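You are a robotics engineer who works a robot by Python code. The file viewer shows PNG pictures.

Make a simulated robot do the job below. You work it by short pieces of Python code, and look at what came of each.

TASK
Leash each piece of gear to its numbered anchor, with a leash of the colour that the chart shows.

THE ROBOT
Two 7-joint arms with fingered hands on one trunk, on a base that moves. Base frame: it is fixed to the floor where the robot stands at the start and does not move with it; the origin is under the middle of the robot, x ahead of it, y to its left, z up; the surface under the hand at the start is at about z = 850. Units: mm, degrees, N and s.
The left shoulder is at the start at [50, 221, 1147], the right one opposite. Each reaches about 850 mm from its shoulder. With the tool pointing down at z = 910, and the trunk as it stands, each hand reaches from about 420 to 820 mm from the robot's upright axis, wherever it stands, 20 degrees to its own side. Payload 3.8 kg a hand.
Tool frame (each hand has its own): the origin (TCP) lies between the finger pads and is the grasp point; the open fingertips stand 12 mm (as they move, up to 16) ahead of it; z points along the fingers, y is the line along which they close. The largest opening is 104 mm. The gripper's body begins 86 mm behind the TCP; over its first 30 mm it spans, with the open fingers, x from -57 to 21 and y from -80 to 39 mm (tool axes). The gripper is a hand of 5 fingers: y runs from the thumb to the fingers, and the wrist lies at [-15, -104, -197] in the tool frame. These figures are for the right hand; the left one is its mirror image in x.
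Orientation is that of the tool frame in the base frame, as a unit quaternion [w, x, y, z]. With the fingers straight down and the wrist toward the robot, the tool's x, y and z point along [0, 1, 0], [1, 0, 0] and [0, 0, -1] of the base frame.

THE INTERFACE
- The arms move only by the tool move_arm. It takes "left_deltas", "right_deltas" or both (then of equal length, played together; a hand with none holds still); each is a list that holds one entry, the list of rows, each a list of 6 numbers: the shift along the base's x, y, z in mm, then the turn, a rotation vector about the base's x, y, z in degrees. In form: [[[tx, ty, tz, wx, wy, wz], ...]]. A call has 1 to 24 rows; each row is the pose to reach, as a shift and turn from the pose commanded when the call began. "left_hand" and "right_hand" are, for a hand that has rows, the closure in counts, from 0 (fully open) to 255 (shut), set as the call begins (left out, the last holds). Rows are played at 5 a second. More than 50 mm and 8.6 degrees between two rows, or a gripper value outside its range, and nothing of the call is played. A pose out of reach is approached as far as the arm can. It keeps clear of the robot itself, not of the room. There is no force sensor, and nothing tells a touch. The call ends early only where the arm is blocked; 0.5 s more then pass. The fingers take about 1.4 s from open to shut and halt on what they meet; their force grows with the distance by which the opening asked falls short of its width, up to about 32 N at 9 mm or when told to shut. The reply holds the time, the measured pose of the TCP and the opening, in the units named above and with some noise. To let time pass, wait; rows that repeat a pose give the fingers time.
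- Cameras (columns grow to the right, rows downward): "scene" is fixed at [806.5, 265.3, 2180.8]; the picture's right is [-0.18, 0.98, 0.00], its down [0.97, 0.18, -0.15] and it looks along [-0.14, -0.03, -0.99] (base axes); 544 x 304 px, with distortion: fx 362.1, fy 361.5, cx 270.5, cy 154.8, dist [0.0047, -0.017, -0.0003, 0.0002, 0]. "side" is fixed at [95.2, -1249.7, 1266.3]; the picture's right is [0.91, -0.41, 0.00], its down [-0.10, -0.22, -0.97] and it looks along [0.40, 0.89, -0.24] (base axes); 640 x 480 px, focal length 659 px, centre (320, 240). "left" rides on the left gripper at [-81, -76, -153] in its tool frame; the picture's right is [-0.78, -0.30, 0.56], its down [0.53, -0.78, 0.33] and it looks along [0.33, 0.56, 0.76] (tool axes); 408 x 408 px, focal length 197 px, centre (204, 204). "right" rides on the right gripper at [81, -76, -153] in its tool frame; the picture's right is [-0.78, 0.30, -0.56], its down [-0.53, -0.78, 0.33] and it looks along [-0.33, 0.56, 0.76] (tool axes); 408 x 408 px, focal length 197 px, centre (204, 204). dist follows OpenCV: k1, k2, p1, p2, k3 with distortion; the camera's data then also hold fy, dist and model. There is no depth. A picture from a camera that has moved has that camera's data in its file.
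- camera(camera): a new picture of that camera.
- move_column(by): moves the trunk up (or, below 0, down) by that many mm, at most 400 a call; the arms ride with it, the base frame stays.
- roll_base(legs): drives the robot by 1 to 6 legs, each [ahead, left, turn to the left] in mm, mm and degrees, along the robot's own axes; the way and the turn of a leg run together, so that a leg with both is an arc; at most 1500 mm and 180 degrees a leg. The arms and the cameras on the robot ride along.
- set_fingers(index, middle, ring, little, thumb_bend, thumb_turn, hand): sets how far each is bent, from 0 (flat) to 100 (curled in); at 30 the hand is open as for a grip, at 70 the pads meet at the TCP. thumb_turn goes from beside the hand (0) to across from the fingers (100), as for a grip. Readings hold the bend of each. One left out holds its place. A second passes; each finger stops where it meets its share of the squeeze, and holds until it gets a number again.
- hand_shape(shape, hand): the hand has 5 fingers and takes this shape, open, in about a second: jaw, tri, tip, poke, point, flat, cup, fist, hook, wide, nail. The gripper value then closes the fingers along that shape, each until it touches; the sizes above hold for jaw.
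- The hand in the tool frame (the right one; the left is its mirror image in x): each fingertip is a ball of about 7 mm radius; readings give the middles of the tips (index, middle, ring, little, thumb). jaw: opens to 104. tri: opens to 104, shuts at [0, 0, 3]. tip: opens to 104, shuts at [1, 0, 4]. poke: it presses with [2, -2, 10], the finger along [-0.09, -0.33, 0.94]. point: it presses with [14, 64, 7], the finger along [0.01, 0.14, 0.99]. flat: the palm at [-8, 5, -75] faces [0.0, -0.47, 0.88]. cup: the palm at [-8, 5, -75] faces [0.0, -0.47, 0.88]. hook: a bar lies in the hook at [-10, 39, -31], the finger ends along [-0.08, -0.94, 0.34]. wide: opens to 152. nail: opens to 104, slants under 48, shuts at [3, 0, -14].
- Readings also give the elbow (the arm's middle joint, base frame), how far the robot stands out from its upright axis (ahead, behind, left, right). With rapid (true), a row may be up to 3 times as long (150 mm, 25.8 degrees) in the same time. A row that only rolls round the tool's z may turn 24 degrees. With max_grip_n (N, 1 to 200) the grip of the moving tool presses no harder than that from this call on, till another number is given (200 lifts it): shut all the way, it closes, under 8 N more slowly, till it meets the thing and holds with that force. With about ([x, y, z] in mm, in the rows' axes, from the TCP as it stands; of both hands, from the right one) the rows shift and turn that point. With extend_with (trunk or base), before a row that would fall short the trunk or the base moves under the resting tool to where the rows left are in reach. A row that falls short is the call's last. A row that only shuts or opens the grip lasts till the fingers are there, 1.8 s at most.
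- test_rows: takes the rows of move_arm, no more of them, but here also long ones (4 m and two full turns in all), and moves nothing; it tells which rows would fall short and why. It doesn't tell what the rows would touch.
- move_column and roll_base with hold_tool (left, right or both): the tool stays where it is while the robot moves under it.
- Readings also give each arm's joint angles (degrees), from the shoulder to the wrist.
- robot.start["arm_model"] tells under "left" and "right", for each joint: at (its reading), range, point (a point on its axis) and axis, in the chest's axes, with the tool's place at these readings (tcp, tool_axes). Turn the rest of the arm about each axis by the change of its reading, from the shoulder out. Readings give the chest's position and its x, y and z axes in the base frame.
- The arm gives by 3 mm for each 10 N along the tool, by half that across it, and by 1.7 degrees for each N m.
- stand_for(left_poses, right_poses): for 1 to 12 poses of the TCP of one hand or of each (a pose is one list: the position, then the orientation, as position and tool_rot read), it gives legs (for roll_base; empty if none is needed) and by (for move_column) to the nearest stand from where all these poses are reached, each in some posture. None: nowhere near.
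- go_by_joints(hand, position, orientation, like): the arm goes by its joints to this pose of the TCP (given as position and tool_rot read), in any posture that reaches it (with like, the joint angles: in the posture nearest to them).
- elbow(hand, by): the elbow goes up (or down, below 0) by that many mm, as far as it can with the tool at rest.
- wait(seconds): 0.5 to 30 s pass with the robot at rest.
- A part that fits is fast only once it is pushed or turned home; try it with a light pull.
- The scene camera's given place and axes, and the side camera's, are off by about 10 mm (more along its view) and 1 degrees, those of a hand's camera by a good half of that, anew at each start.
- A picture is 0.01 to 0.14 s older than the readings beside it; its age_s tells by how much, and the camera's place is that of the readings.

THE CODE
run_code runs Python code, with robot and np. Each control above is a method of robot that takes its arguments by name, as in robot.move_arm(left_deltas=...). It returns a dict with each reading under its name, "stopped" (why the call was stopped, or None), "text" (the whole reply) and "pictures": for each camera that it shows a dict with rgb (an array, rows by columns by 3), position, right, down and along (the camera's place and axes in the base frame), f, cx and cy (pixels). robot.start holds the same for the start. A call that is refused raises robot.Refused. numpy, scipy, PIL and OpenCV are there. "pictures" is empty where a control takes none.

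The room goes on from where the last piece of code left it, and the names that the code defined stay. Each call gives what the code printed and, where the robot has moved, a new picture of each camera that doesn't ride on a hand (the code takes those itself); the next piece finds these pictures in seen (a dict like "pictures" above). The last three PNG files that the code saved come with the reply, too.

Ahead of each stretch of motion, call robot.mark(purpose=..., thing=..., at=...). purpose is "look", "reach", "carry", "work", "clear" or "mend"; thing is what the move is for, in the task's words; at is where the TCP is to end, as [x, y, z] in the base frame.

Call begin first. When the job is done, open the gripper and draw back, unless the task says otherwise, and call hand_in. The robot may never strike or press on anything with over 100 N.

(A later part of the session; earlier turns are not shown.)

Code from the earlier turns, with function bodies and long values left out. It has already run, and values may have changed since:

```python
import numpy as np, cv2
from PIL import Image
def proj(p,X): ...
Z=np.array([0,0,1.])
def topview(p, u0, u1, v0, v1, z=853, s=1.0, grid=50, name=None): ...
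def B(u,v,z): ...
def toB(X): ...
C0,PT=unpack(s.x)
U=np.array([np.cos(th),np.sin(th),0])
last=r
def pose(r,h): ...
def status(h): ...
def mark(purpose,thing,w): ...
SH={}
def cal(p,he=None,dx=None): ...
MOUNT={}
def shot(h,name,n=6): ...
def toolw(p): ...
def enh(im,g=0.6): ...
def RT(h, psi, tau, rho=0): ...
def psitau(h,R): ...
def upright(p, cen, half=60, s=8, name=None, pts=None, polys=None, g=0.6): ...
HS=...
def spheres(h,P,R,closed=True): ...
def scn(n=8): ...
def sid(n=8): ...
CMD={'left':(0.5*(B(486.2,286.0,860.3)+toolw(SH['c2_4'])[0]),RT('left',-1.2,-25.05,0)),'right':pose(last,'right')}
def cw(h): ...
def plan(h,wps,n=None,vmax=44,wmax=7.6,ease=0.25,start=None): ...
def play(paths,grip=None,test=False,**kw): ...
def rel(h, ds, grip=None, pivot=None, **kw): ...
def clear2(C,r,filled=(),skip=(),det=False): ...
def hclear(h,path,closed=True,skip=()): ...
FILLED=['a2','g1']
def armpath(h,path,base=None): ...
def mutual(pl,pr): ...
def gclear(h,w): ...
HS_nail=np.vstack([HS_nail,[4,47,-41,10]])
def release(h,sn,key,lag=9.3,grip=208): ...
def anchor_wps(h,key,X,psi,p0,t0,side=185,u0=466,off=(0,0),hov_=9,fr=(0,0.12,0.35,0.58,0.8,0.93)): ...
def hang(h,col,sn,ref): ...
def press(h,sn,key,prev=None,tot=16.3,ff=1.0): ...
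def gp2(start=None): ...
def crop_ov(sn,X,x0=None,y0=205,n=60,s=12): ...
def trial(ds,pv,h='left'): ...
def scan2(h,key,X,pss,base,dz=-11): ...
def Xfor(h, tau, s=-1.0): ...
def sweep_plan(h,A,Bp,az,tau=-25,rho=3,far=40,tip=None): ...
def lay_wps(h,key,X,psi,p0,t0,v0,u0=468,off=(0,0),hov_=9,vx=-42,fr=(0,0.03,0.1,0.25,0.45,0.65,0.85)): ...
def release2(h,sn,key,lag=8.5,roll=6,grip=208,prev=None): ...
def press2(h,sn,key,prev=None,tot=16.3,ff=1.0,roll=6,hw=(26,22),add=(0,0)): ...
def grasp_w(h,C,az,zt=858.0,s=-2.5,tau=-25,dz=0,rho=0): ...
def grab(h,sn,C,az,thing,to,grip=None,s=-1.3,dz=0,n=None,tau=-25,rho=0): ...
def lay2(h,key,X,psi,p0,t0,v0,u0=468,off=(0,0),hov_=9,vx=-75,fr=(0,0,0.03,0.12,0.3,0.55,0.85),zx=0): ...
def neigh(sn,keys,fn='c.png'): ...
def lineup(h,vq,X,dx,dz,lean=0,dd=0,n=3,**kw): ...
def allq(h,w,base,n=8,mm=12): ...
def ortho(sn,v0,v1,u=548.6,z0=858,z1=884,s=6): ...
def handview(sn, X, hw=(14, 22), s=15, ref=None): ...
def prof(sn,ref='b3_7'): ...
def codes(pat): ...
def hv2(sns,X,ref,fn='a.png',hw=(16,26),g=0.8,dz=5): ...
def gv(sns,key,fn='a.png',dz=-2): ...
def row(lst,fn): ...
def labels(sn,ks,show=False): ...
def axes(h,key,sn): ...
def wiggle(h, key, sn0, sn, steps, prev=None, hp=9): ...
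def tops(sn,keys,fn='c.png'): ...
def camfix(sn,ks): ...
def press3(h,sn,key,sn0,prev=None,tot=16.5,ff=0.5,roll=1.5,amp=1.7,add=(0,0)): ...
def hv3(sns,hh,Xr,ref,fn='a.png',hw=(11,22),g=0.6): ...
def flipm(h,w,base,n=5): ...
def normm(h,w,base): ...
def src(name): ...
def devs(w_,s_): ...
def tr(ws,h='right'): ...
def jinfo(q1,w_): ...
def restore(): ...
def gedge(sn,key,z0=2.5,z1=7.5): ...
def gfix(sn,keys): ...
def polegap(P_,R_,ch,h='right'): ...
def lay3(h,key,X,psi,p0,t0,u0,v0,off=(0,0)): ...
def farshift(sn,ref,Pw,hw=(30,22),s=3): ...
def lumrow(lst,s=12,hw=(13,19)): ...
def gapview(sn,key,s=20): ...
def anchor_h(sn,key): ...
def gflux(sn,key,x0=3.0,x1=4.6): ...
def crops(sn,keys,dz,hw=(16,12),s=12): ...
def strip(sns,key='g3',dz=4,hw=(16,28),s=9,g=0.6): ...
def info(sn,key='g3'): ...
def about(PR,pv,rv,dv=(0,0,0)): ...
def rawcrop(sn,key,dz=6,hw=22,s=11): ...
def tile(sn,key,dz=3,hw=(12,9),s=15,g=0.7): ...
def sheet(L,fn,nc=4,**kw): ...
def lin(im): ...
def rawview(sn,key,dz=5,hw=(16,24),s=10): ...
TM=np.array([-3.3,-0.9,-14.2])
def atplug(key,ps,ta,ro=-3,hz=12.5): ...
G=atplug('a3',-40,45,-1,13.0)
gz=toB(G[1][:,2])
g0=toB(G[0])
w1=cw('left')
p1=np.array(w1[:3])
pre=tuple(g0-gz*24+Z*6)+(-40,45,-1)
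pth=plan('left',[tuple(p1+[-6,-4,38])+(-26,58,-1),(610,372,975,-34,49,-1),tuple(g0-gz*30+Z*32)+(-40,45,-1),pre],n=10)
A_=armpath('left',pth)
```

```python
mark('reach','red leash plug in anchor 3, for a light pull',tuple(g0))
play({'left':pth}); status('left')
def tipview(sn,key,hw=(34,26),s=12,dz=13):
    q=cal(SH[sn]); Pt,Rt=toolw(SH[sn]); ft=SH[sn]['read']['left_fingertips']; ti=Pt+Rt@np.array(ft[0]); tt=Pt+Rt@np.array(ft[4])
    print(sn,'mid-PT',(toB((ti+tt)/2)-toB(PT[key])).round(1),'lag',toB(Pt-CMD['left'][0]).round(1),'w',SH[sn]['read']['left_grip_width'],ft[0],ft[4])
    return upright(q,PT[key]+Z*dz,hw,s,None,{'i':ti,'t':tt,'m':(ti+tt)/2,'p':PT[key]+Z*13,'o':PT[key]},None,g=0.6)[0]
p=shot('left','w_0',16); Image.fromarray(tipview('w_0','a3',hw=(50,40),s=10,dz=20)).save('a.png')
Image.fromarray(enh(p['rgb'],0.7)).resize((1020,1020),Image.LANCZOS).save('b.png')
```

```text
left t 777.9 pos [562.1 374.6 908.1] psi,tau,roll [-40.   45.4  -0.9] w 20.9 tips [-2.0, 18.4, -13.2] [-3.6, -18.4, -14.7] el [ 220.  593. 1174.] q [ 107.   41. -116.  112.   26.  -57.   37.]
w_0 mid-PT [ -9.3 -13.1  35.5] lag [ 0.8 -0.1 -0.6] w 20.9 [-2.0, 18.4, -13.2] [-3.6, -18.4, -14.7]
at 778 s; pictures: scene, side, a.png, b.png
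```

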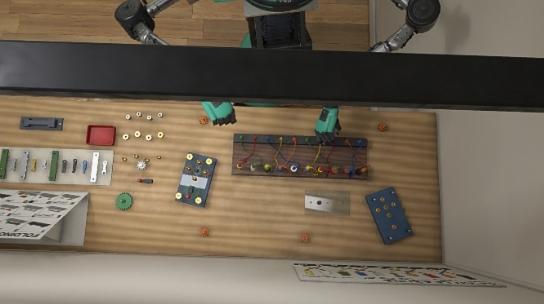

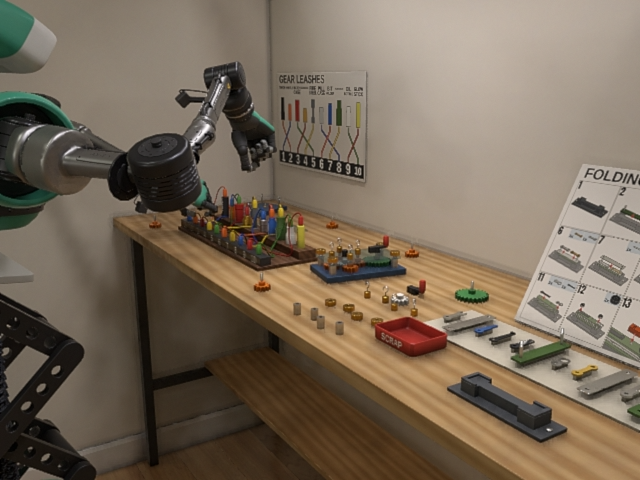

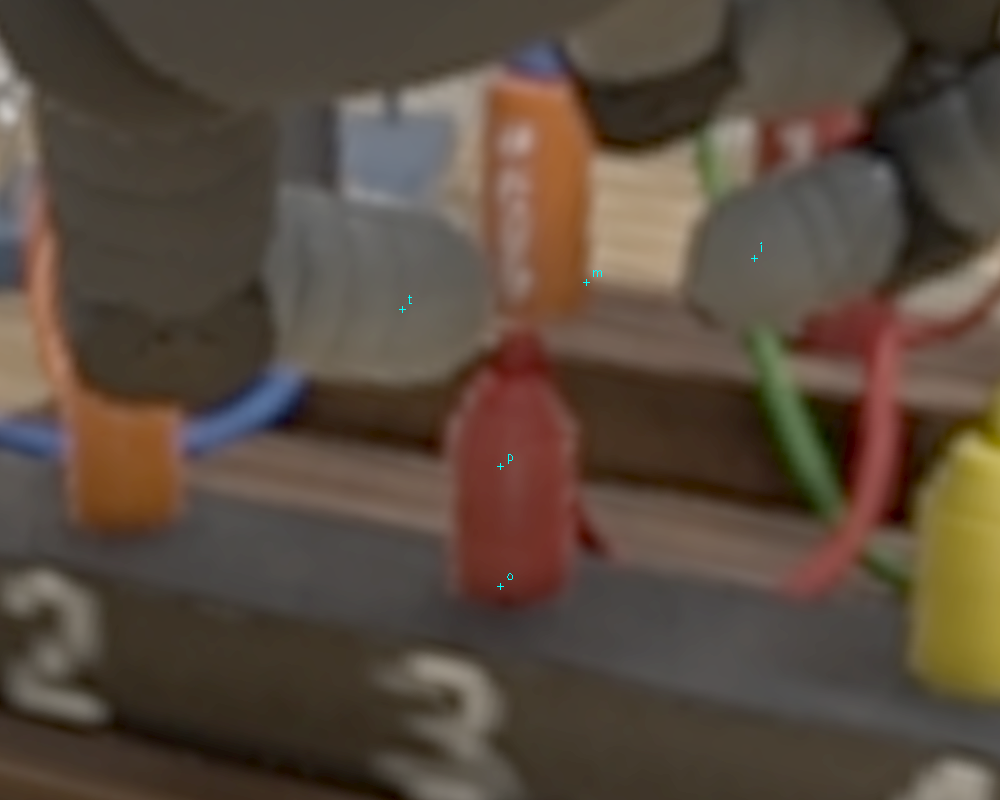

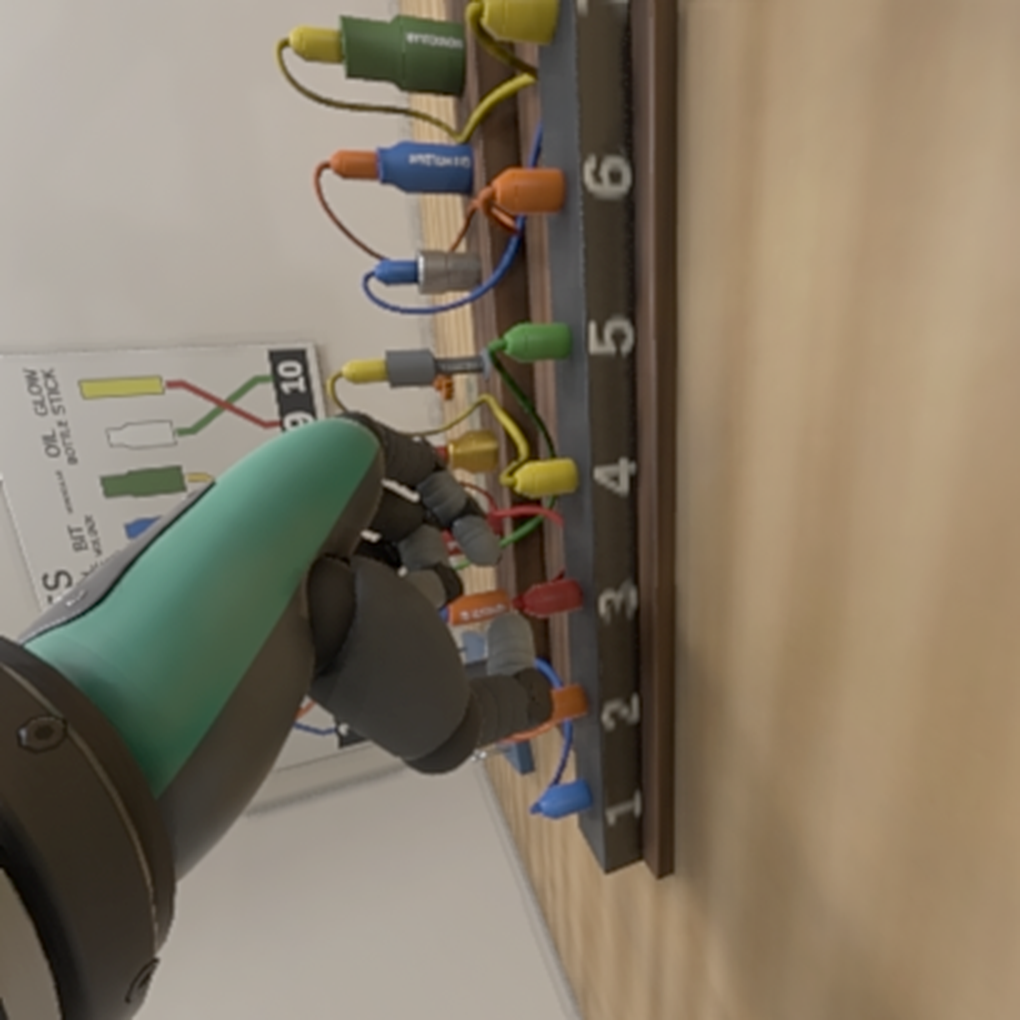

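```python
g1_=g0+np.array([-0.2,-1.2,0.8])
pg=plan('left',[tuple(g1_-gz*11+Z*1)+(-40,45,-1),tuple(g1_)+(-40,45,-1)],n=4); print(hclear('left',pg,skip=('a3',)))
play({'left':pg})
p=shot('left','w_1',16); Image.fromarray(tipview('w_1','a3',hw=(50,32),s=12,dz=15)).save('a.png')
```

```text
[5. 2. 6. 6.]
w_1 mid-PT [ 0.3 -1.1 13.4] lag [-0.5  0.3 -0.5] w 20.9 [-2.0, 18.4, -13.2] [-3.6, -18.4, -14.7]
at 779 s; pictures: scene, side, a.png
```

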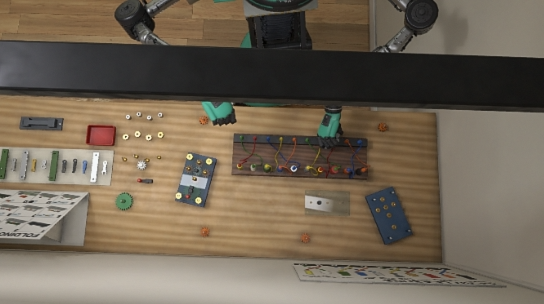

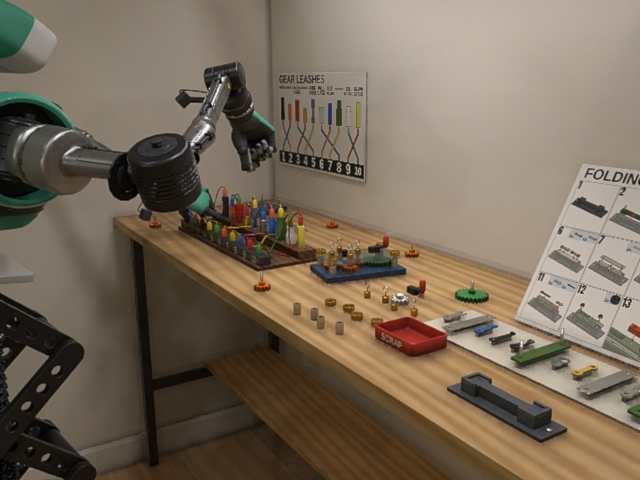

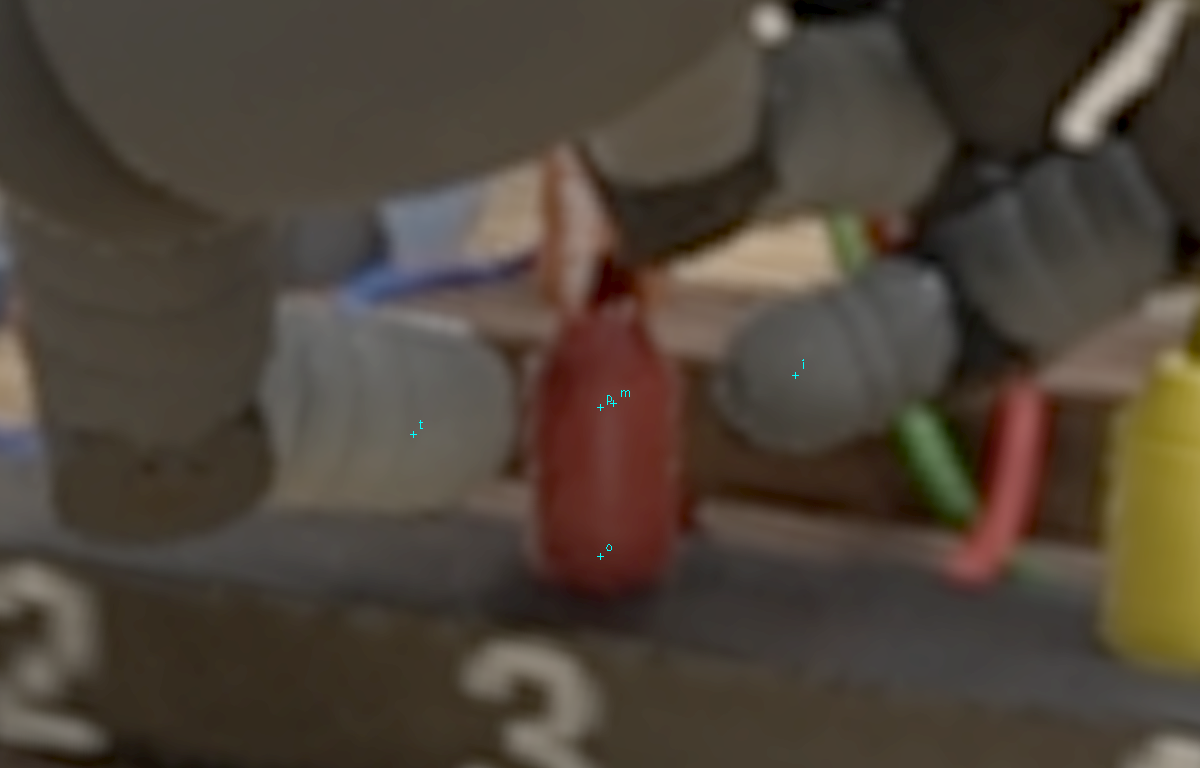

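```python
h='left'
mark('work','red leash plug in anchor 3, light pull',tuple(g1_+Z*2.5))
rel(h,[(0,0,0)],grip=255,max_grip_n=16); shot(h,'w_2',32); GRIP_A3=CMD[h]; t2=tipview('w_2','a3')
rel(h,[(0,0,1.3),(0,0,2.5)]); shot(h,'w_3',32); t3=tipview('w_3','a3')
def same(sn,ref,key,hw=(22,26),s=15,dz=6):
    p=dict(SH[ref]); p['rgb']=SH[sn]['rgb']; return upright(cal(p),PT[key]+Z*dz,hw,s,None,None,None,g=0.6)[0]
def shiftof(A,Bq,box):
    x0,y0,x1,y1=box; a=A[y0:y1,x0:x1].astype(np.float32); b=Bq[max(y0-70,0):y1+70,x0-30:x1+30].astype(np.float32)
    r=cv2.matchTemplate(b,a,cv2.TM_CCOEFF_NORMED); _,m,_,l=cv2.minMaxLoc(r); return round((l[0]-30)/15,2),round((l[1]-(y0-max(y0-70,0)))/15,2),round(m,2)
S2=same('w_2','w_2','a3'); S3=same('w_3','w_2','a3')
Image.fromarray(np.hstack([S2,S3])).save('a.png')
```

```text
w_2 mid-PT [-1.6 -2.1 13.4] lag [-0.4  0.  -0.4] w 6.4 [-4.5, 9.5, -14.4] [-3.7, -11.7, -16.0]
w_3 mid-PT [-0.7 -1.  14.4] lag [-0.3  1.  -1.9] w 5.8 [-4.5, 9.5, -14.4] [-3.0, -10.7, -15.2]
at 781 s; pictures: scene, side, a.png
```

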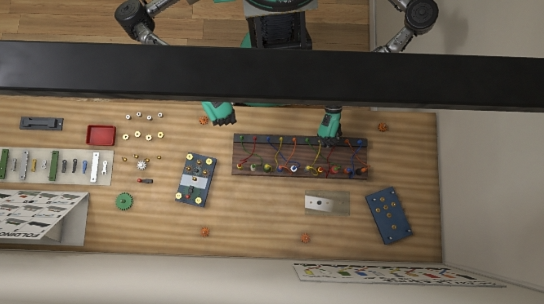

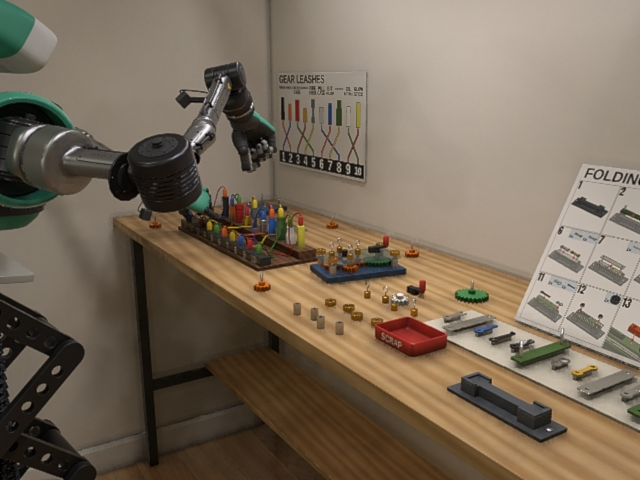

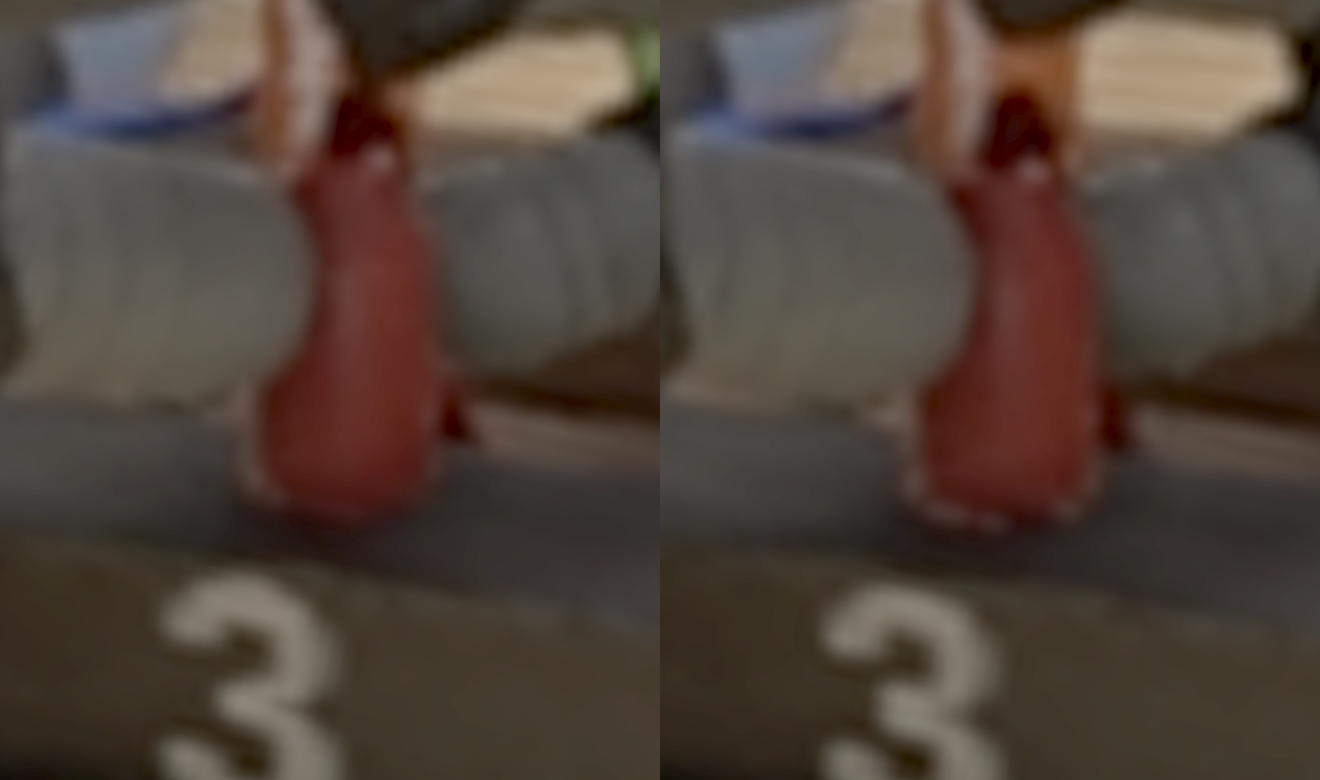

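```python
print('digit',shiftof(S2,S3,(140,560,360,700)),'thumb',shiftof(S2,S3,(40,130,240,420)),'plug bottom',shiftof(S2,S3,(230,430,460,540)),'plug top',shiftof(S2,S3,(315,125,420,240)))
A=SH['w_2']['rgb'].astype(np.float32); Bq=SH['w_3']['rgb'].astype(np.float32)
ga=cv2.cvtColor(A,cv2.COLOR_RGB2GRAY); gb=cv2.cvtColor(Bq,cv2.COLOR_RGB2GRAY)
q=cal(SH['w_2']); 
def around(pt,r=14):
    x,y=proj(q,pt); m=np.zeros((408,408),np.uint8); cv2.circle(m,(int(x),int(y)),r,1,-1); Wm=np.eye(2,3,dtype=np.float32)
    cc,Wm=cv2.findTransformECC(ga,gb,Wm,cv2.MOTION_TRANSLATION,(3,200,1e-6),m,1); return np.round(Wm[:,2],2),round(cc,3)
for k in ['a4','a5']: print(k,around(PT[k]+Z*14))
for k in ['a2','a3','a4','a5']: print('digit',k,around(PT[k]-U*14-Z*10,11))
print('a3 bottom',around(PT['a3']+Z*1,7),'top',around(PT['a3']+Z*23,4))
S1=same('w_1','w_2','a3')
Image.fromarray(np.hstack([enh(x[330:720,130:530],0.8) for x in (S1,S2,S3)])).save('a.png')
```

```text
digit (0.0, 0.6, 0.98) thumb (0.07, 0.07, 0.9) plug bottom (0.07, 0.8, 0.93) plug top (-0.33, 0.73, 0.95)
a4 (array([0.43, 0.09], dtype=float32), 0.992)
a5 (array([0.71, 0.3 ], dtype=float32), 0.985)
digit a2 (array([ 0.55, -0.36], dtype=float32), 0.982)
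digit a3 (array([ 0.58, -0.21], dtype=float32), 0.986)
digit a4 (array([ 0.41, -0.06], dtype=float32), 0.983)
digit a5 (array([0.65, 0.25], dtype=float32), 0.975)
a3 bottom (array([ 1.5 , -0.99], dtype=float32), 0.866) top (array([1.63, 0.15], dtype=float32), 0.909)
at 781 s; pictures: a.png
```

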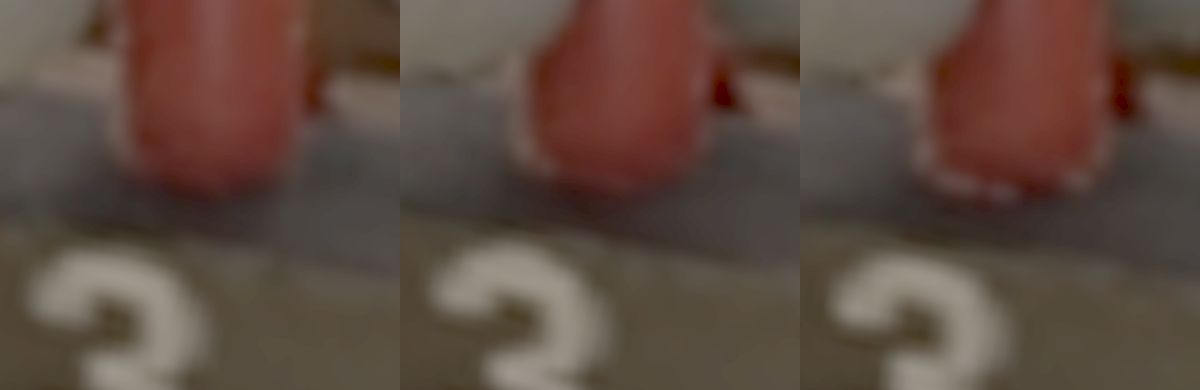

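```python
wl=(490,385,1070,-25,25,0); wr=(470,-30,1080,35,8,0)
mark('clear','red leash plug in anchor 3',wl)
rel(h,[(0,0,-2.8)]); rel(h,[(0,0,0)],grip=206)
p=shot('left','w_4',24); S4=same('w_4','w_2','a3'); print('digit',shiftof(S1,S4,(140,560,360,700)),'plug',shiftof(S1,S4,(230,380,460,540)))
Image.fromarray(np.hstack([S1,S4])).save('a.png')
p2=np.array(cw('left')[:3])
pb=plan('left',[tuple(p2-gz*10+Z*3)+(-40,45,-1),tuple(p2-gz*24+Z*14)+(-40,45,-1),tuple(p2-gz*44+Z*44)+(-38,42,0)],n=5)
pc=plan('left',[wl],start=pb[-1],n=7); pr2=plan('right',[wr],n=7)
print(hclear('left',pb,skip=('a3',)),hclear('left',pc,closed=False),hclear('right',pr2,closed=False))
A_=armpath('left',pb+pc); print([round(float((toB(a[0])[:,1]+a[1]).max())) for a in A_]); print(mutual(pb+pc,[CMD['right']]*5+pr2))
play({'left':pb+pc,'right':[CMD['right']]*5+pr2},test=True)
```

```text
digit (0.07, 0.2, 0.99) plug (0.4, 0.4, 0.88)
[ 4.  9. 22. 42. 49.] [ 46.  59.  78.  99. 120. 139. 144.] [133. 142. 147. 151. 156. 161. 162.]
[674, 677, 677, 675, 673, 674, 678, 682, 687, 691, 695, 697]
[299, 285, 272, 260, 256, 257, 262, 259, 251, 245, 244, 244]
12 rows: every row is in reach
at 785 s; pictures: scene, side, a.png
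```

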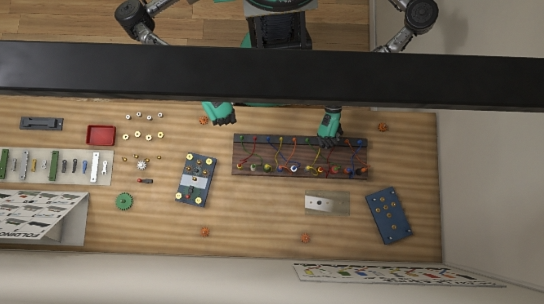

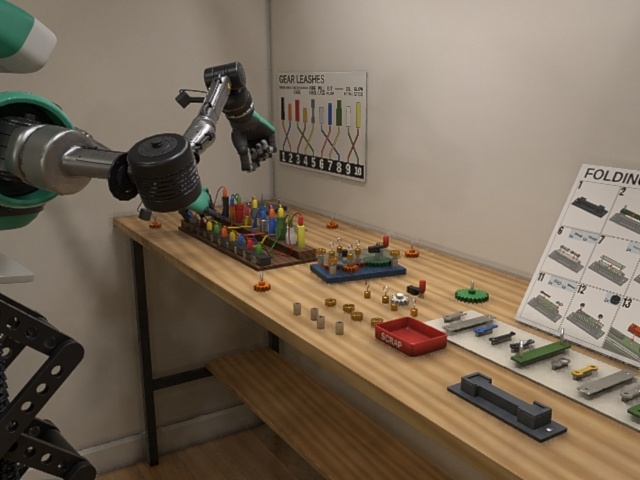

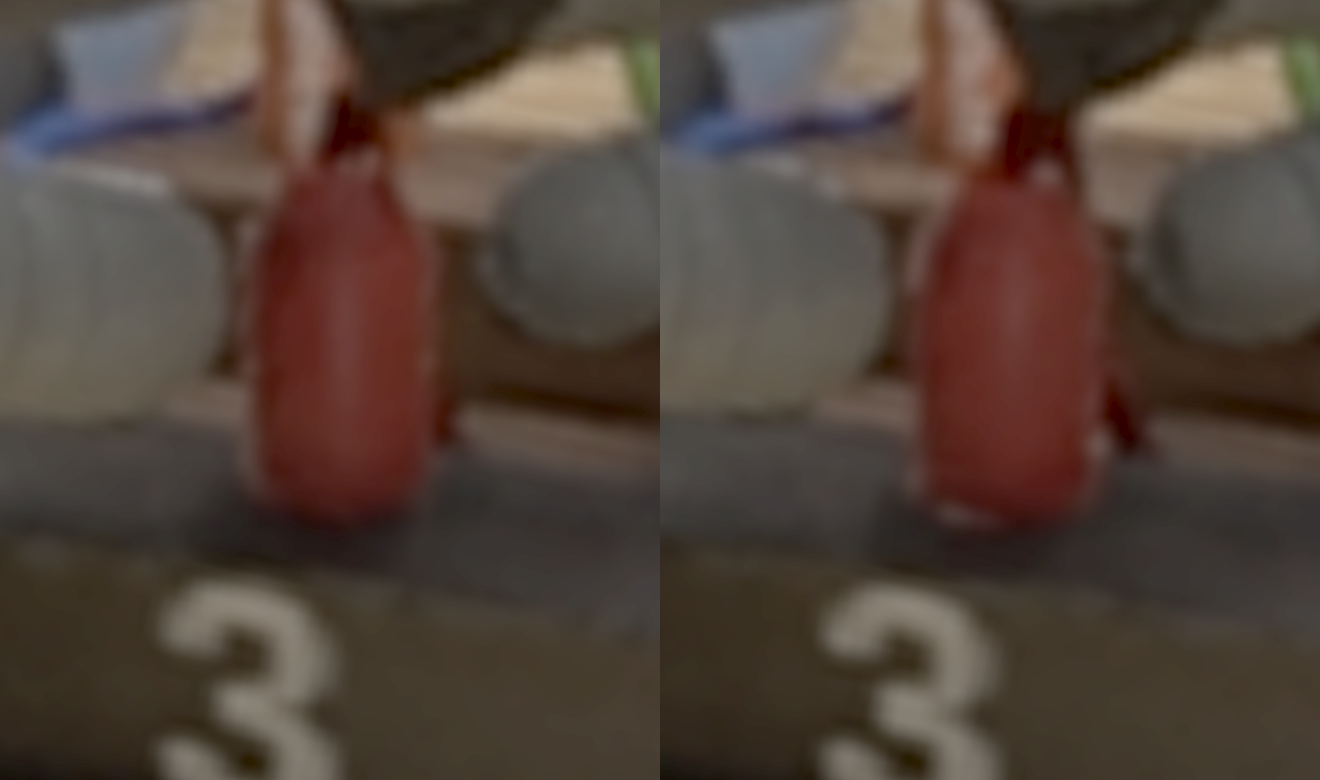

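```python
zh=gz*[1,1,0]; zh/=np.linalg.norm(zh); rr=np.array([zh[1],-zh[0],0])
mark('work','red leash plug in anchor 3, light pull',tuple(g1_+Z*2.5))
rel(h,[tuple(zh*0.8)],grip=255,max_grip_n=12); shot(h,'w_5',32); tipview('w_5','a3'); GRIP_A3=CMD[h]
st=[(0.6,0,1.2),(1.4,0,2.4),(0.4,1.2,2.6),(-0.9,0,2.6),(0.4,-1.2,2.6),(1.4,0,2.6),(0.5,0,2.6)]
rel(h,[tuple(zh*a+rr*b+Z*c) for a,b,c in st]); shot(h,'w_6',32); tipview('w_6','a3')
S5=same('w_5','w_2','a3'); S6=same('w_6','w_2','a3')
print('digit',shiftof(S5,S6,(140,560,360,700)),'thumb',shiftof(S5,S6,(40,130,240,420)),'plug bottom',shiftof(S5,S6,(230,430,460,540)),'plug top',shiftof(S5,S6,(315,125,420,240)))
Image.fromarray(np.hstack([S5,S6])).save('a.png')
```

```text
w_5 mid-PT [-1.2  0.3 13.4] lag [-0.6  0.4 -0.5] w 7.2 [-3.3, 8.7, -14.0] [-2.9, -12.6, -15.2]
w_6 mid-PT [ 0.3  1.2 15.6] lag [ 1.2  1.3 -1.1] w 5.8 [-3.3, 8.7, -14.0] [-3.5, -13.1, -16.6]
digit (0.53, 2.2, 0.98) thumb (-0.13, 0.87, 0.78) plug bottom (0.0, 1.87, 0.91) plug top (-0.87, 1.4, 0.9)
at 788 s; pictures: scene, side, a.png
```

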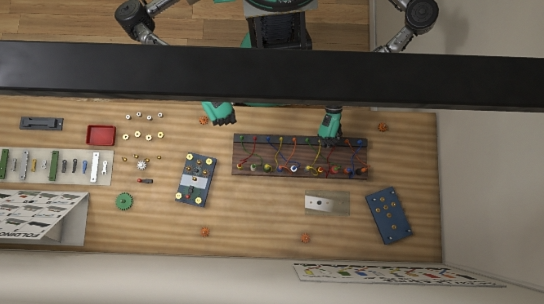

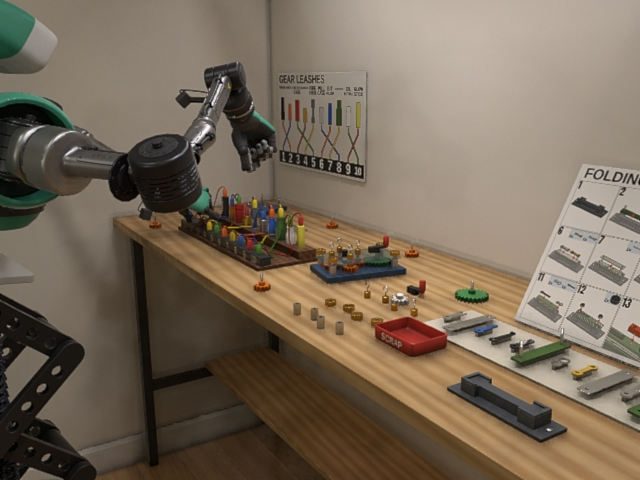

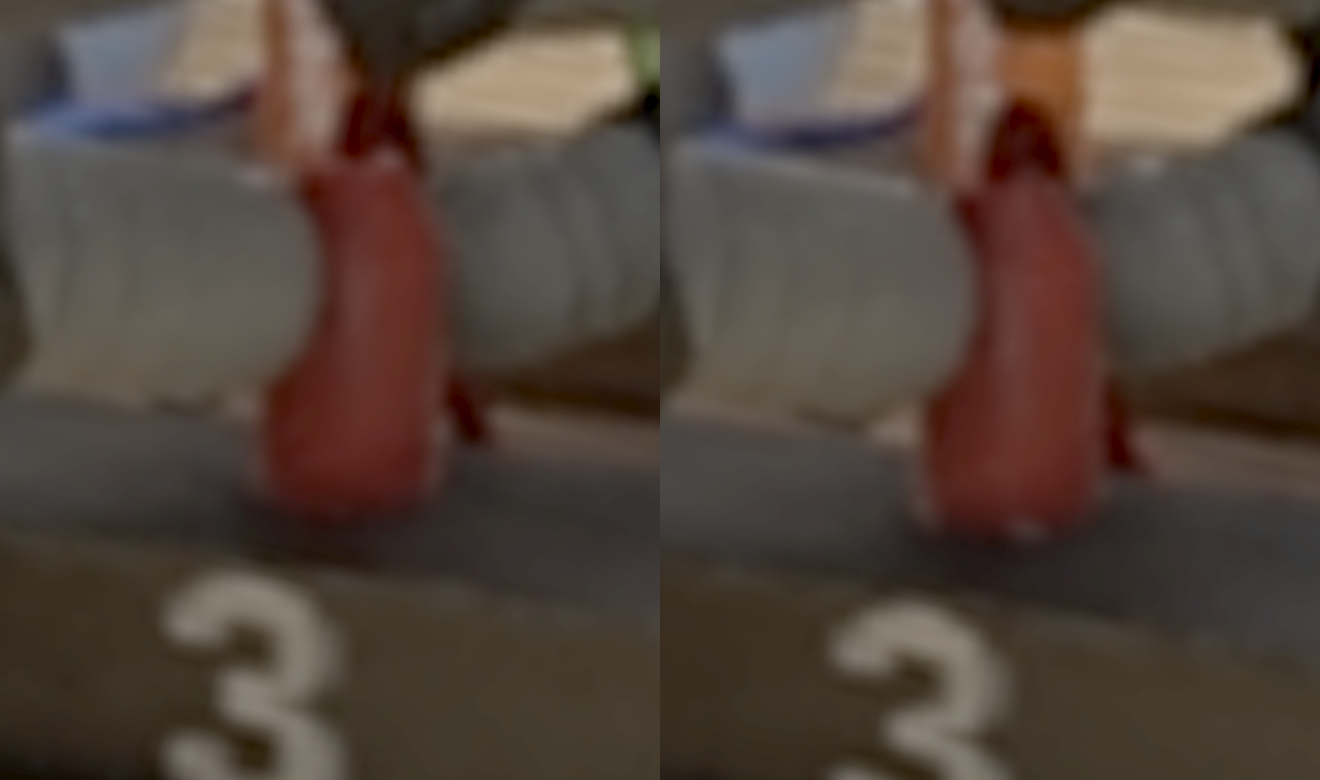

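```python
mark('work','red leash plug in anchor 3, press home',tuple(g1_))
st=[(-0.3,0,-2.0),(0.0,0.2,-4.5),(0.5,0.4,-6.8)]
rel(h,[tuple(zh*a+rr*b+Z*c) for a,b,c in st],grip=255,max_grip_n=22); shot(h,'w_7',32); tipview('w_7','a3')
S7=same('w_7','w_2','a3')
print('digit',shiftof(S1,S7,(140,560,360,700)),'plug bottom',shiftof(S1,S7,(230,430,460,540)),'plug top',shiftof(S1,S7,(315,125,420,240)))
Image.fromarray(np.hstack([S1,S7])).save('a.png')
```

```text
w_7 mid-PT [ 0.6 -0.2 14.5] lag [ 0.4 -1.1  4. ] w 5.7 [-3.6, 7.5, -13.8] [-0.9, -12.1, -16.2]
digit (-0.93, 0.0, 0.99) plug bottom (-0.47, 0.0, 0.94) plug top (0.93, -0.6, 0.71)
at 789 s; pictures: scene, side, a.png
```

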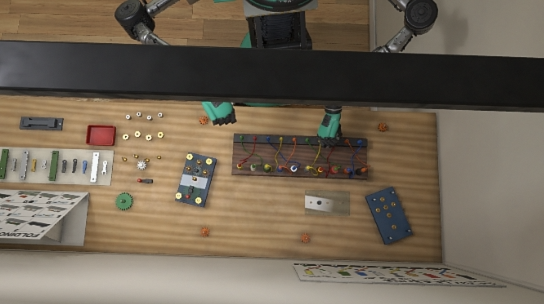

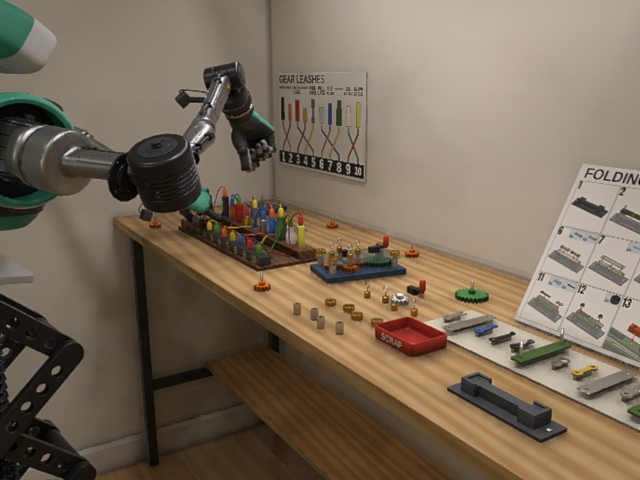

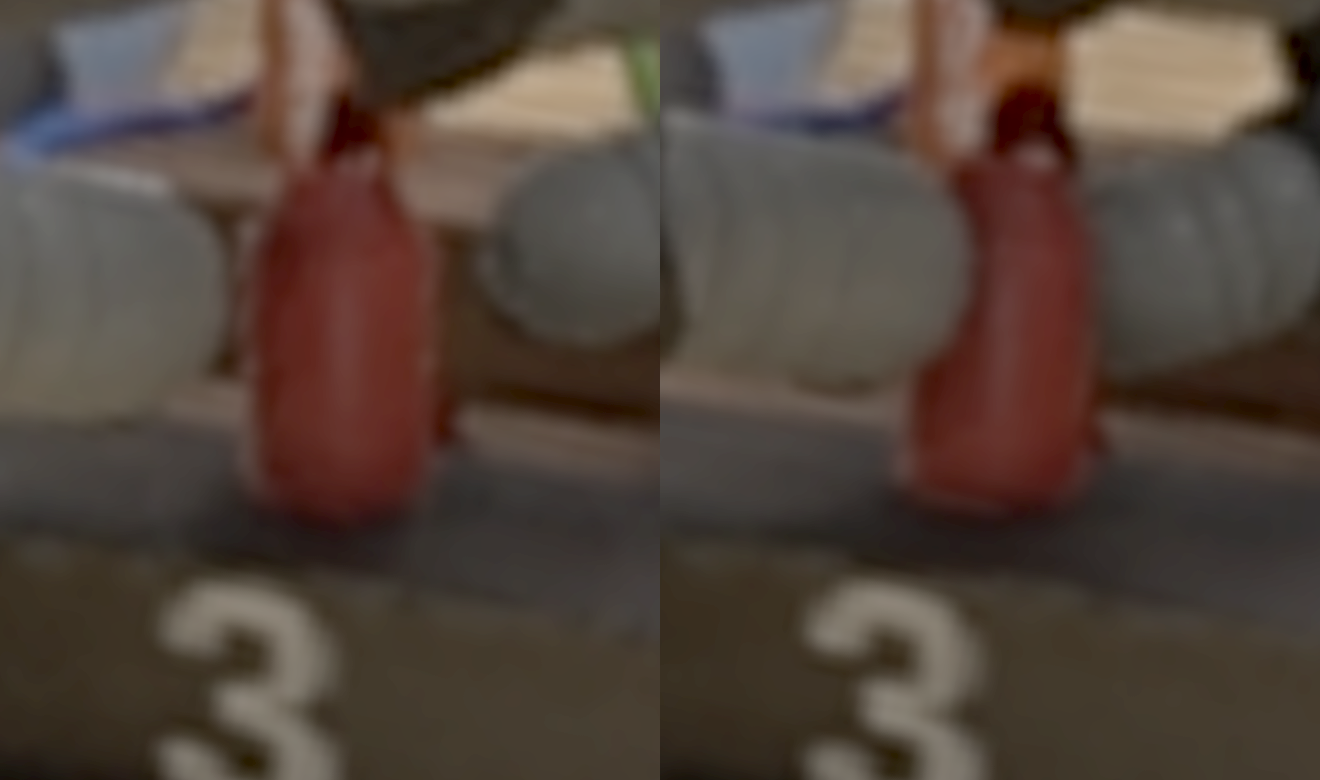

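```python
pv=PT['a3']+Z*(-4)
rel(h,[tuple(-Z*z-rr*s_)+tuple(zh*l_+rr*m_) for z,s_,l_,m_ in [(0.8,0.1,-2.5,0.8),(1.8,0.2,-5,0.5),(2.2,0.2,-5,0)]],pivot=pv)
shot(h,'w_8',32); tipview('w_8','a3')
V1=upright(cal(SH['w_1']),PT['a3']+Z*6,(22,26),15,None,None,None,g=0.6)[0]; V8=upright(cal(SH['w_8']),PT['a3']+Z*6,(22,26),15,None,None,None,g=0.6)[0]
print('digit',shiftof(V1,V8,(140,560,360,700)),'plug bottom',shiftof(V1,V8,(230,430,460,540)),'plug top',shiftof(V1,V8,(315,125,420,240)))
Image.fromarray(np.hstack([V1,V8])).save('a.png')
```

```text
w_8 mid-PT [-0.2  0.9 13.3] lag [ 0.6 -1.   5.1] w 5.5 [-3.6, 7.5, -13.8] [-0.9, -12.1, -16.2]
digit (0.73, -1.33, 0.99) plug bottom (0.2, -0.87, 0.94) plug top (0.67, -1.07, 0.77)
at 790 s; pictures: scene, side, a.png
```

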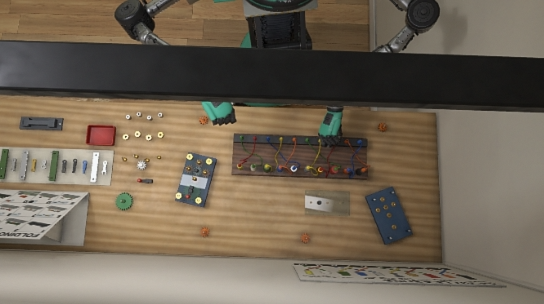

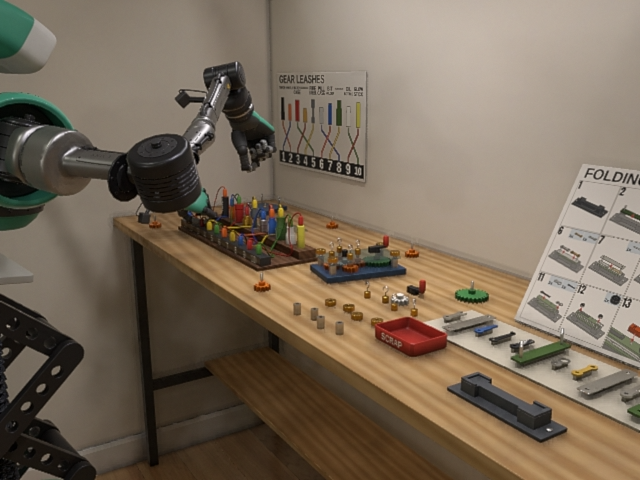

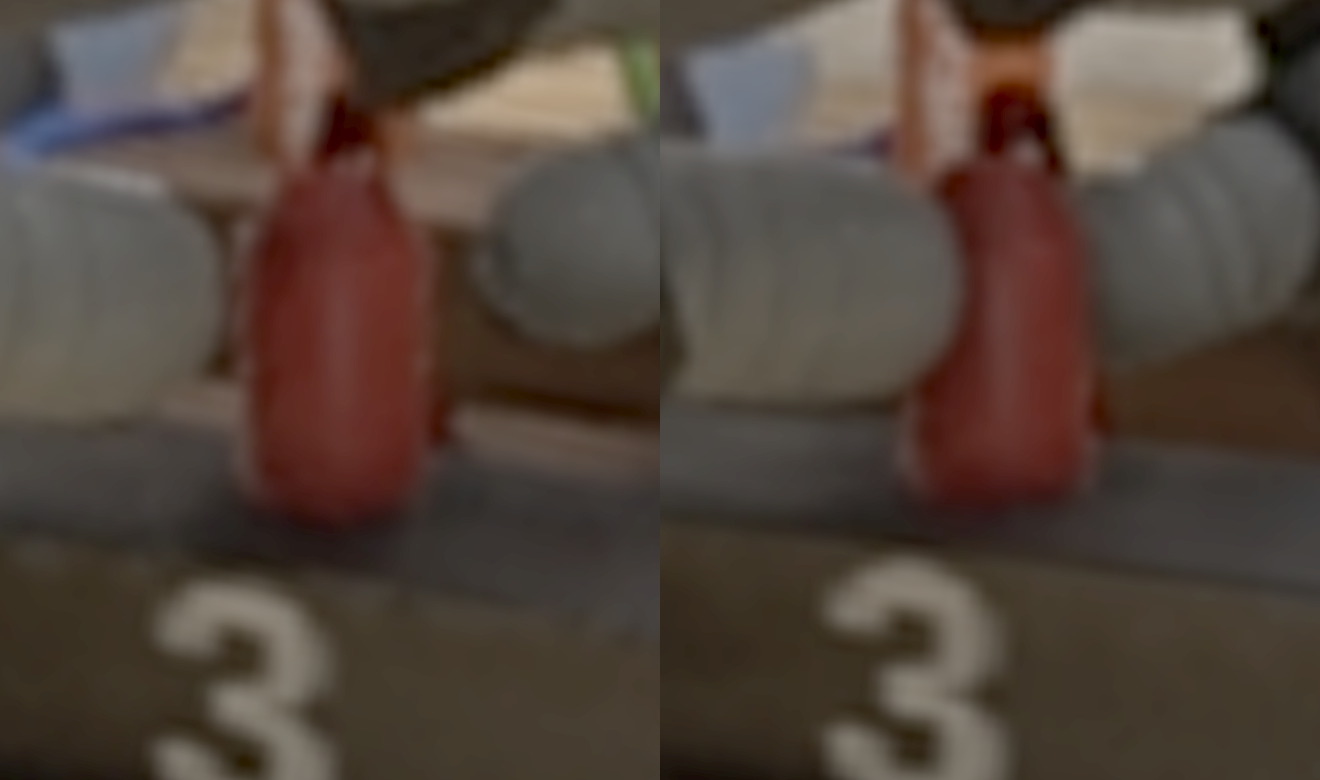

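```python
mark('clear','red leash plug in anchor 3',wl)
pv=PT['a3']+Z*8
rel(h,[tuple(Z*2.8-zh*0.2)+tuple(zh*1.5),tuple(Z*5.2-zh*0.4+rr*0.3)+tuple(zh*3.5)],pivot=pv); rel(h,[(0,0,0)],grip=206)
shot(h,'w_9',32); tipview('w_9','a3')
V9=upright(cal(SH['w_9']),PT['a3']+Z*6,(22,26),15,None,None,None,g=0.6)[0]
print('digit',shiftof(V1,V9,(140,560,360,700)),'plug bottom',shiftof(V1,V9,(230,430,460,540)),'plug top',shiftof(V1,V9,(315,125,420,240)))
Image.fromarray(np.hstack([V1,V9])).save('a.png')
p2=np.array(cw('left')[:3]); print(np.round(cw('left'),1))
pb=plan('left',[tuple(p2-gz*10+Z*3)+(-40,45,-2),tuple(p2-gz*24+Z*14)+(-40,45,-1),tuple(p2-gz*44+Z*44)+(-38,42,0)],n=5)
pc=plan('left',[wl],start=pb[-1],n=7); pr2=plan('right',[wr],n=7)
print(hclear('left',pb,skip=('a3',)),hclear('left',pc,closed=False),hclear('right',pr2,closed=False))
play({'left':pb+pc,'right':[CMD['right']]*5+pr2},test=True)
```

```text
w_9 mid-PT [-0.2 -0.4 13.3] lag [-0.6 -0.1  0.2] w 21.3 [-3.6, 17.5, -13.9] [-2.3, -18.0, -15.9]
digit (0.0, -0.67, 0.98) plug bottom (-0.27, -0.27, 0.96) plug top (1.33, 0.73, 0.81)
[572.  387.9 885.4 -40.   45.   -2.5]
[ 5.  9. 21. 41. 48.] [ 45.  59.  78.  98. 120. 139. 144.] [133. 142. 147. 151. 156. 161. 162.]
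12 rows: every row is in reach
at 792 s; pictures: scene, side, a.png
```

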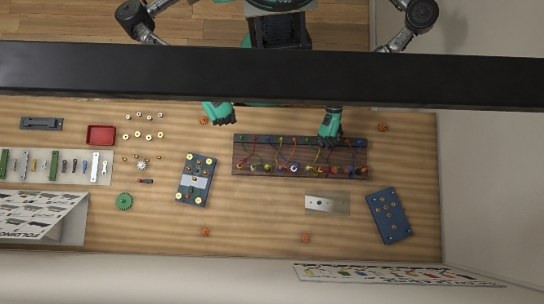

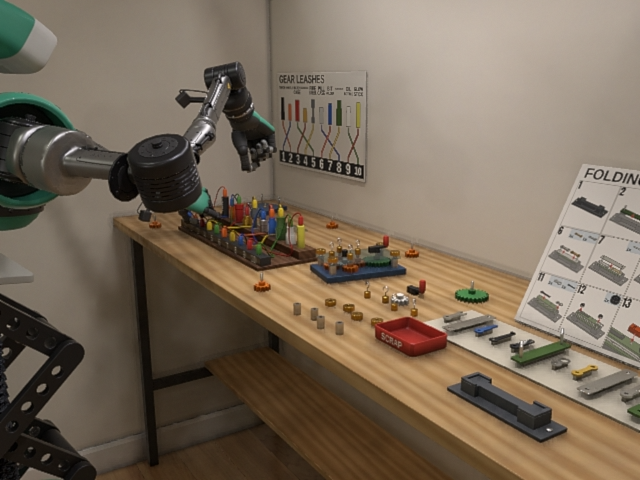

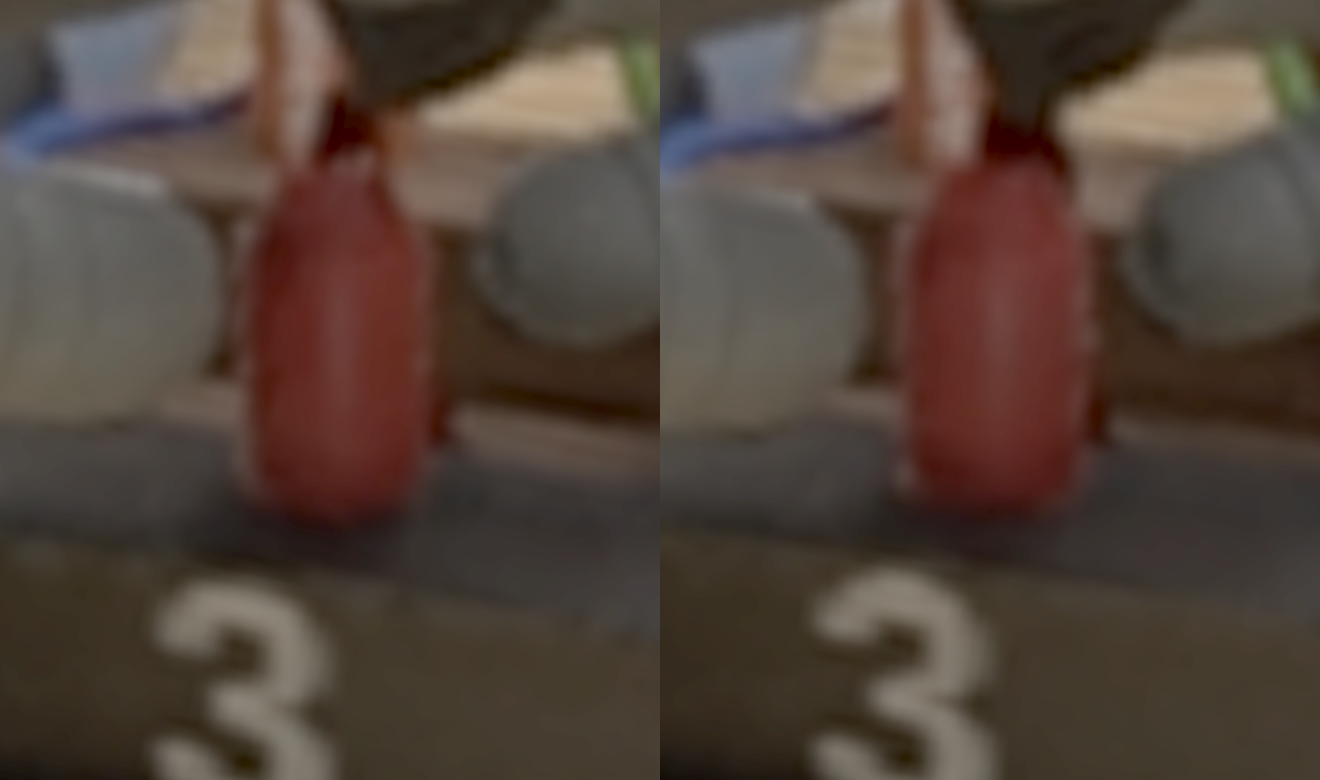

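```python
mark('clear','all leashes',wl)
play({'left':pb}); p=shot('left','w_10',24)
play({'left':pc,'right':pr2},grip={'left':0,'right':0},max_grip_n=200); status('left'); status('right'); print(last['stands out'])
pl_=shot('left','w_11',24); pr_=shot('right','w_12',24)
Image.fromarray(np.hstack([enh(np.rot90(SH['w_10']['rgb'],-1).copy(),0.7),enh(np.rot90(pl_['rgb'],-1).copy(),0.7)])).resize((1632,816),Image.LANCZOS).save('b.png')
sc=scn(32); Image.fromarray(enh(topview(sc,480,760,-10,540,z=895,s=2.6,grid=0),0.8)).save('a.png')
sd=sid(24); Image.fromarray(upright(sd,B(620,260,915),(260,110),3,None,None,None,g=0.7)[0]).save('c.png')
```

```text
left t 795.7 pos [ 490.8  383.3 1070.1] psi,tau,roll [-25.   25.1  -0.2] w 103.6 tips [0.4, 57.5, 1.7] [-1.2, -59.4, 2.2] el [ 161.  624. 1244.] q [ 126.   51. -102.  119.   70.  -71.   30.]
right t 795.7 pos [ 469.9  -32.9 1078.8] psi,tau,roll [35.   7.8 -0. ] w 104.0 tips [0.0, 58.7, 2.2] [0.0, -59.3, 1.7] el [ 191. -322. 1148.] q [ 78.  82. -45. 129.  85. -79.  18.]
[579.0, 388.0, 498.0, 579.0]
at 796 s; pictures: scene, side, b.png, a.png, c.png
```

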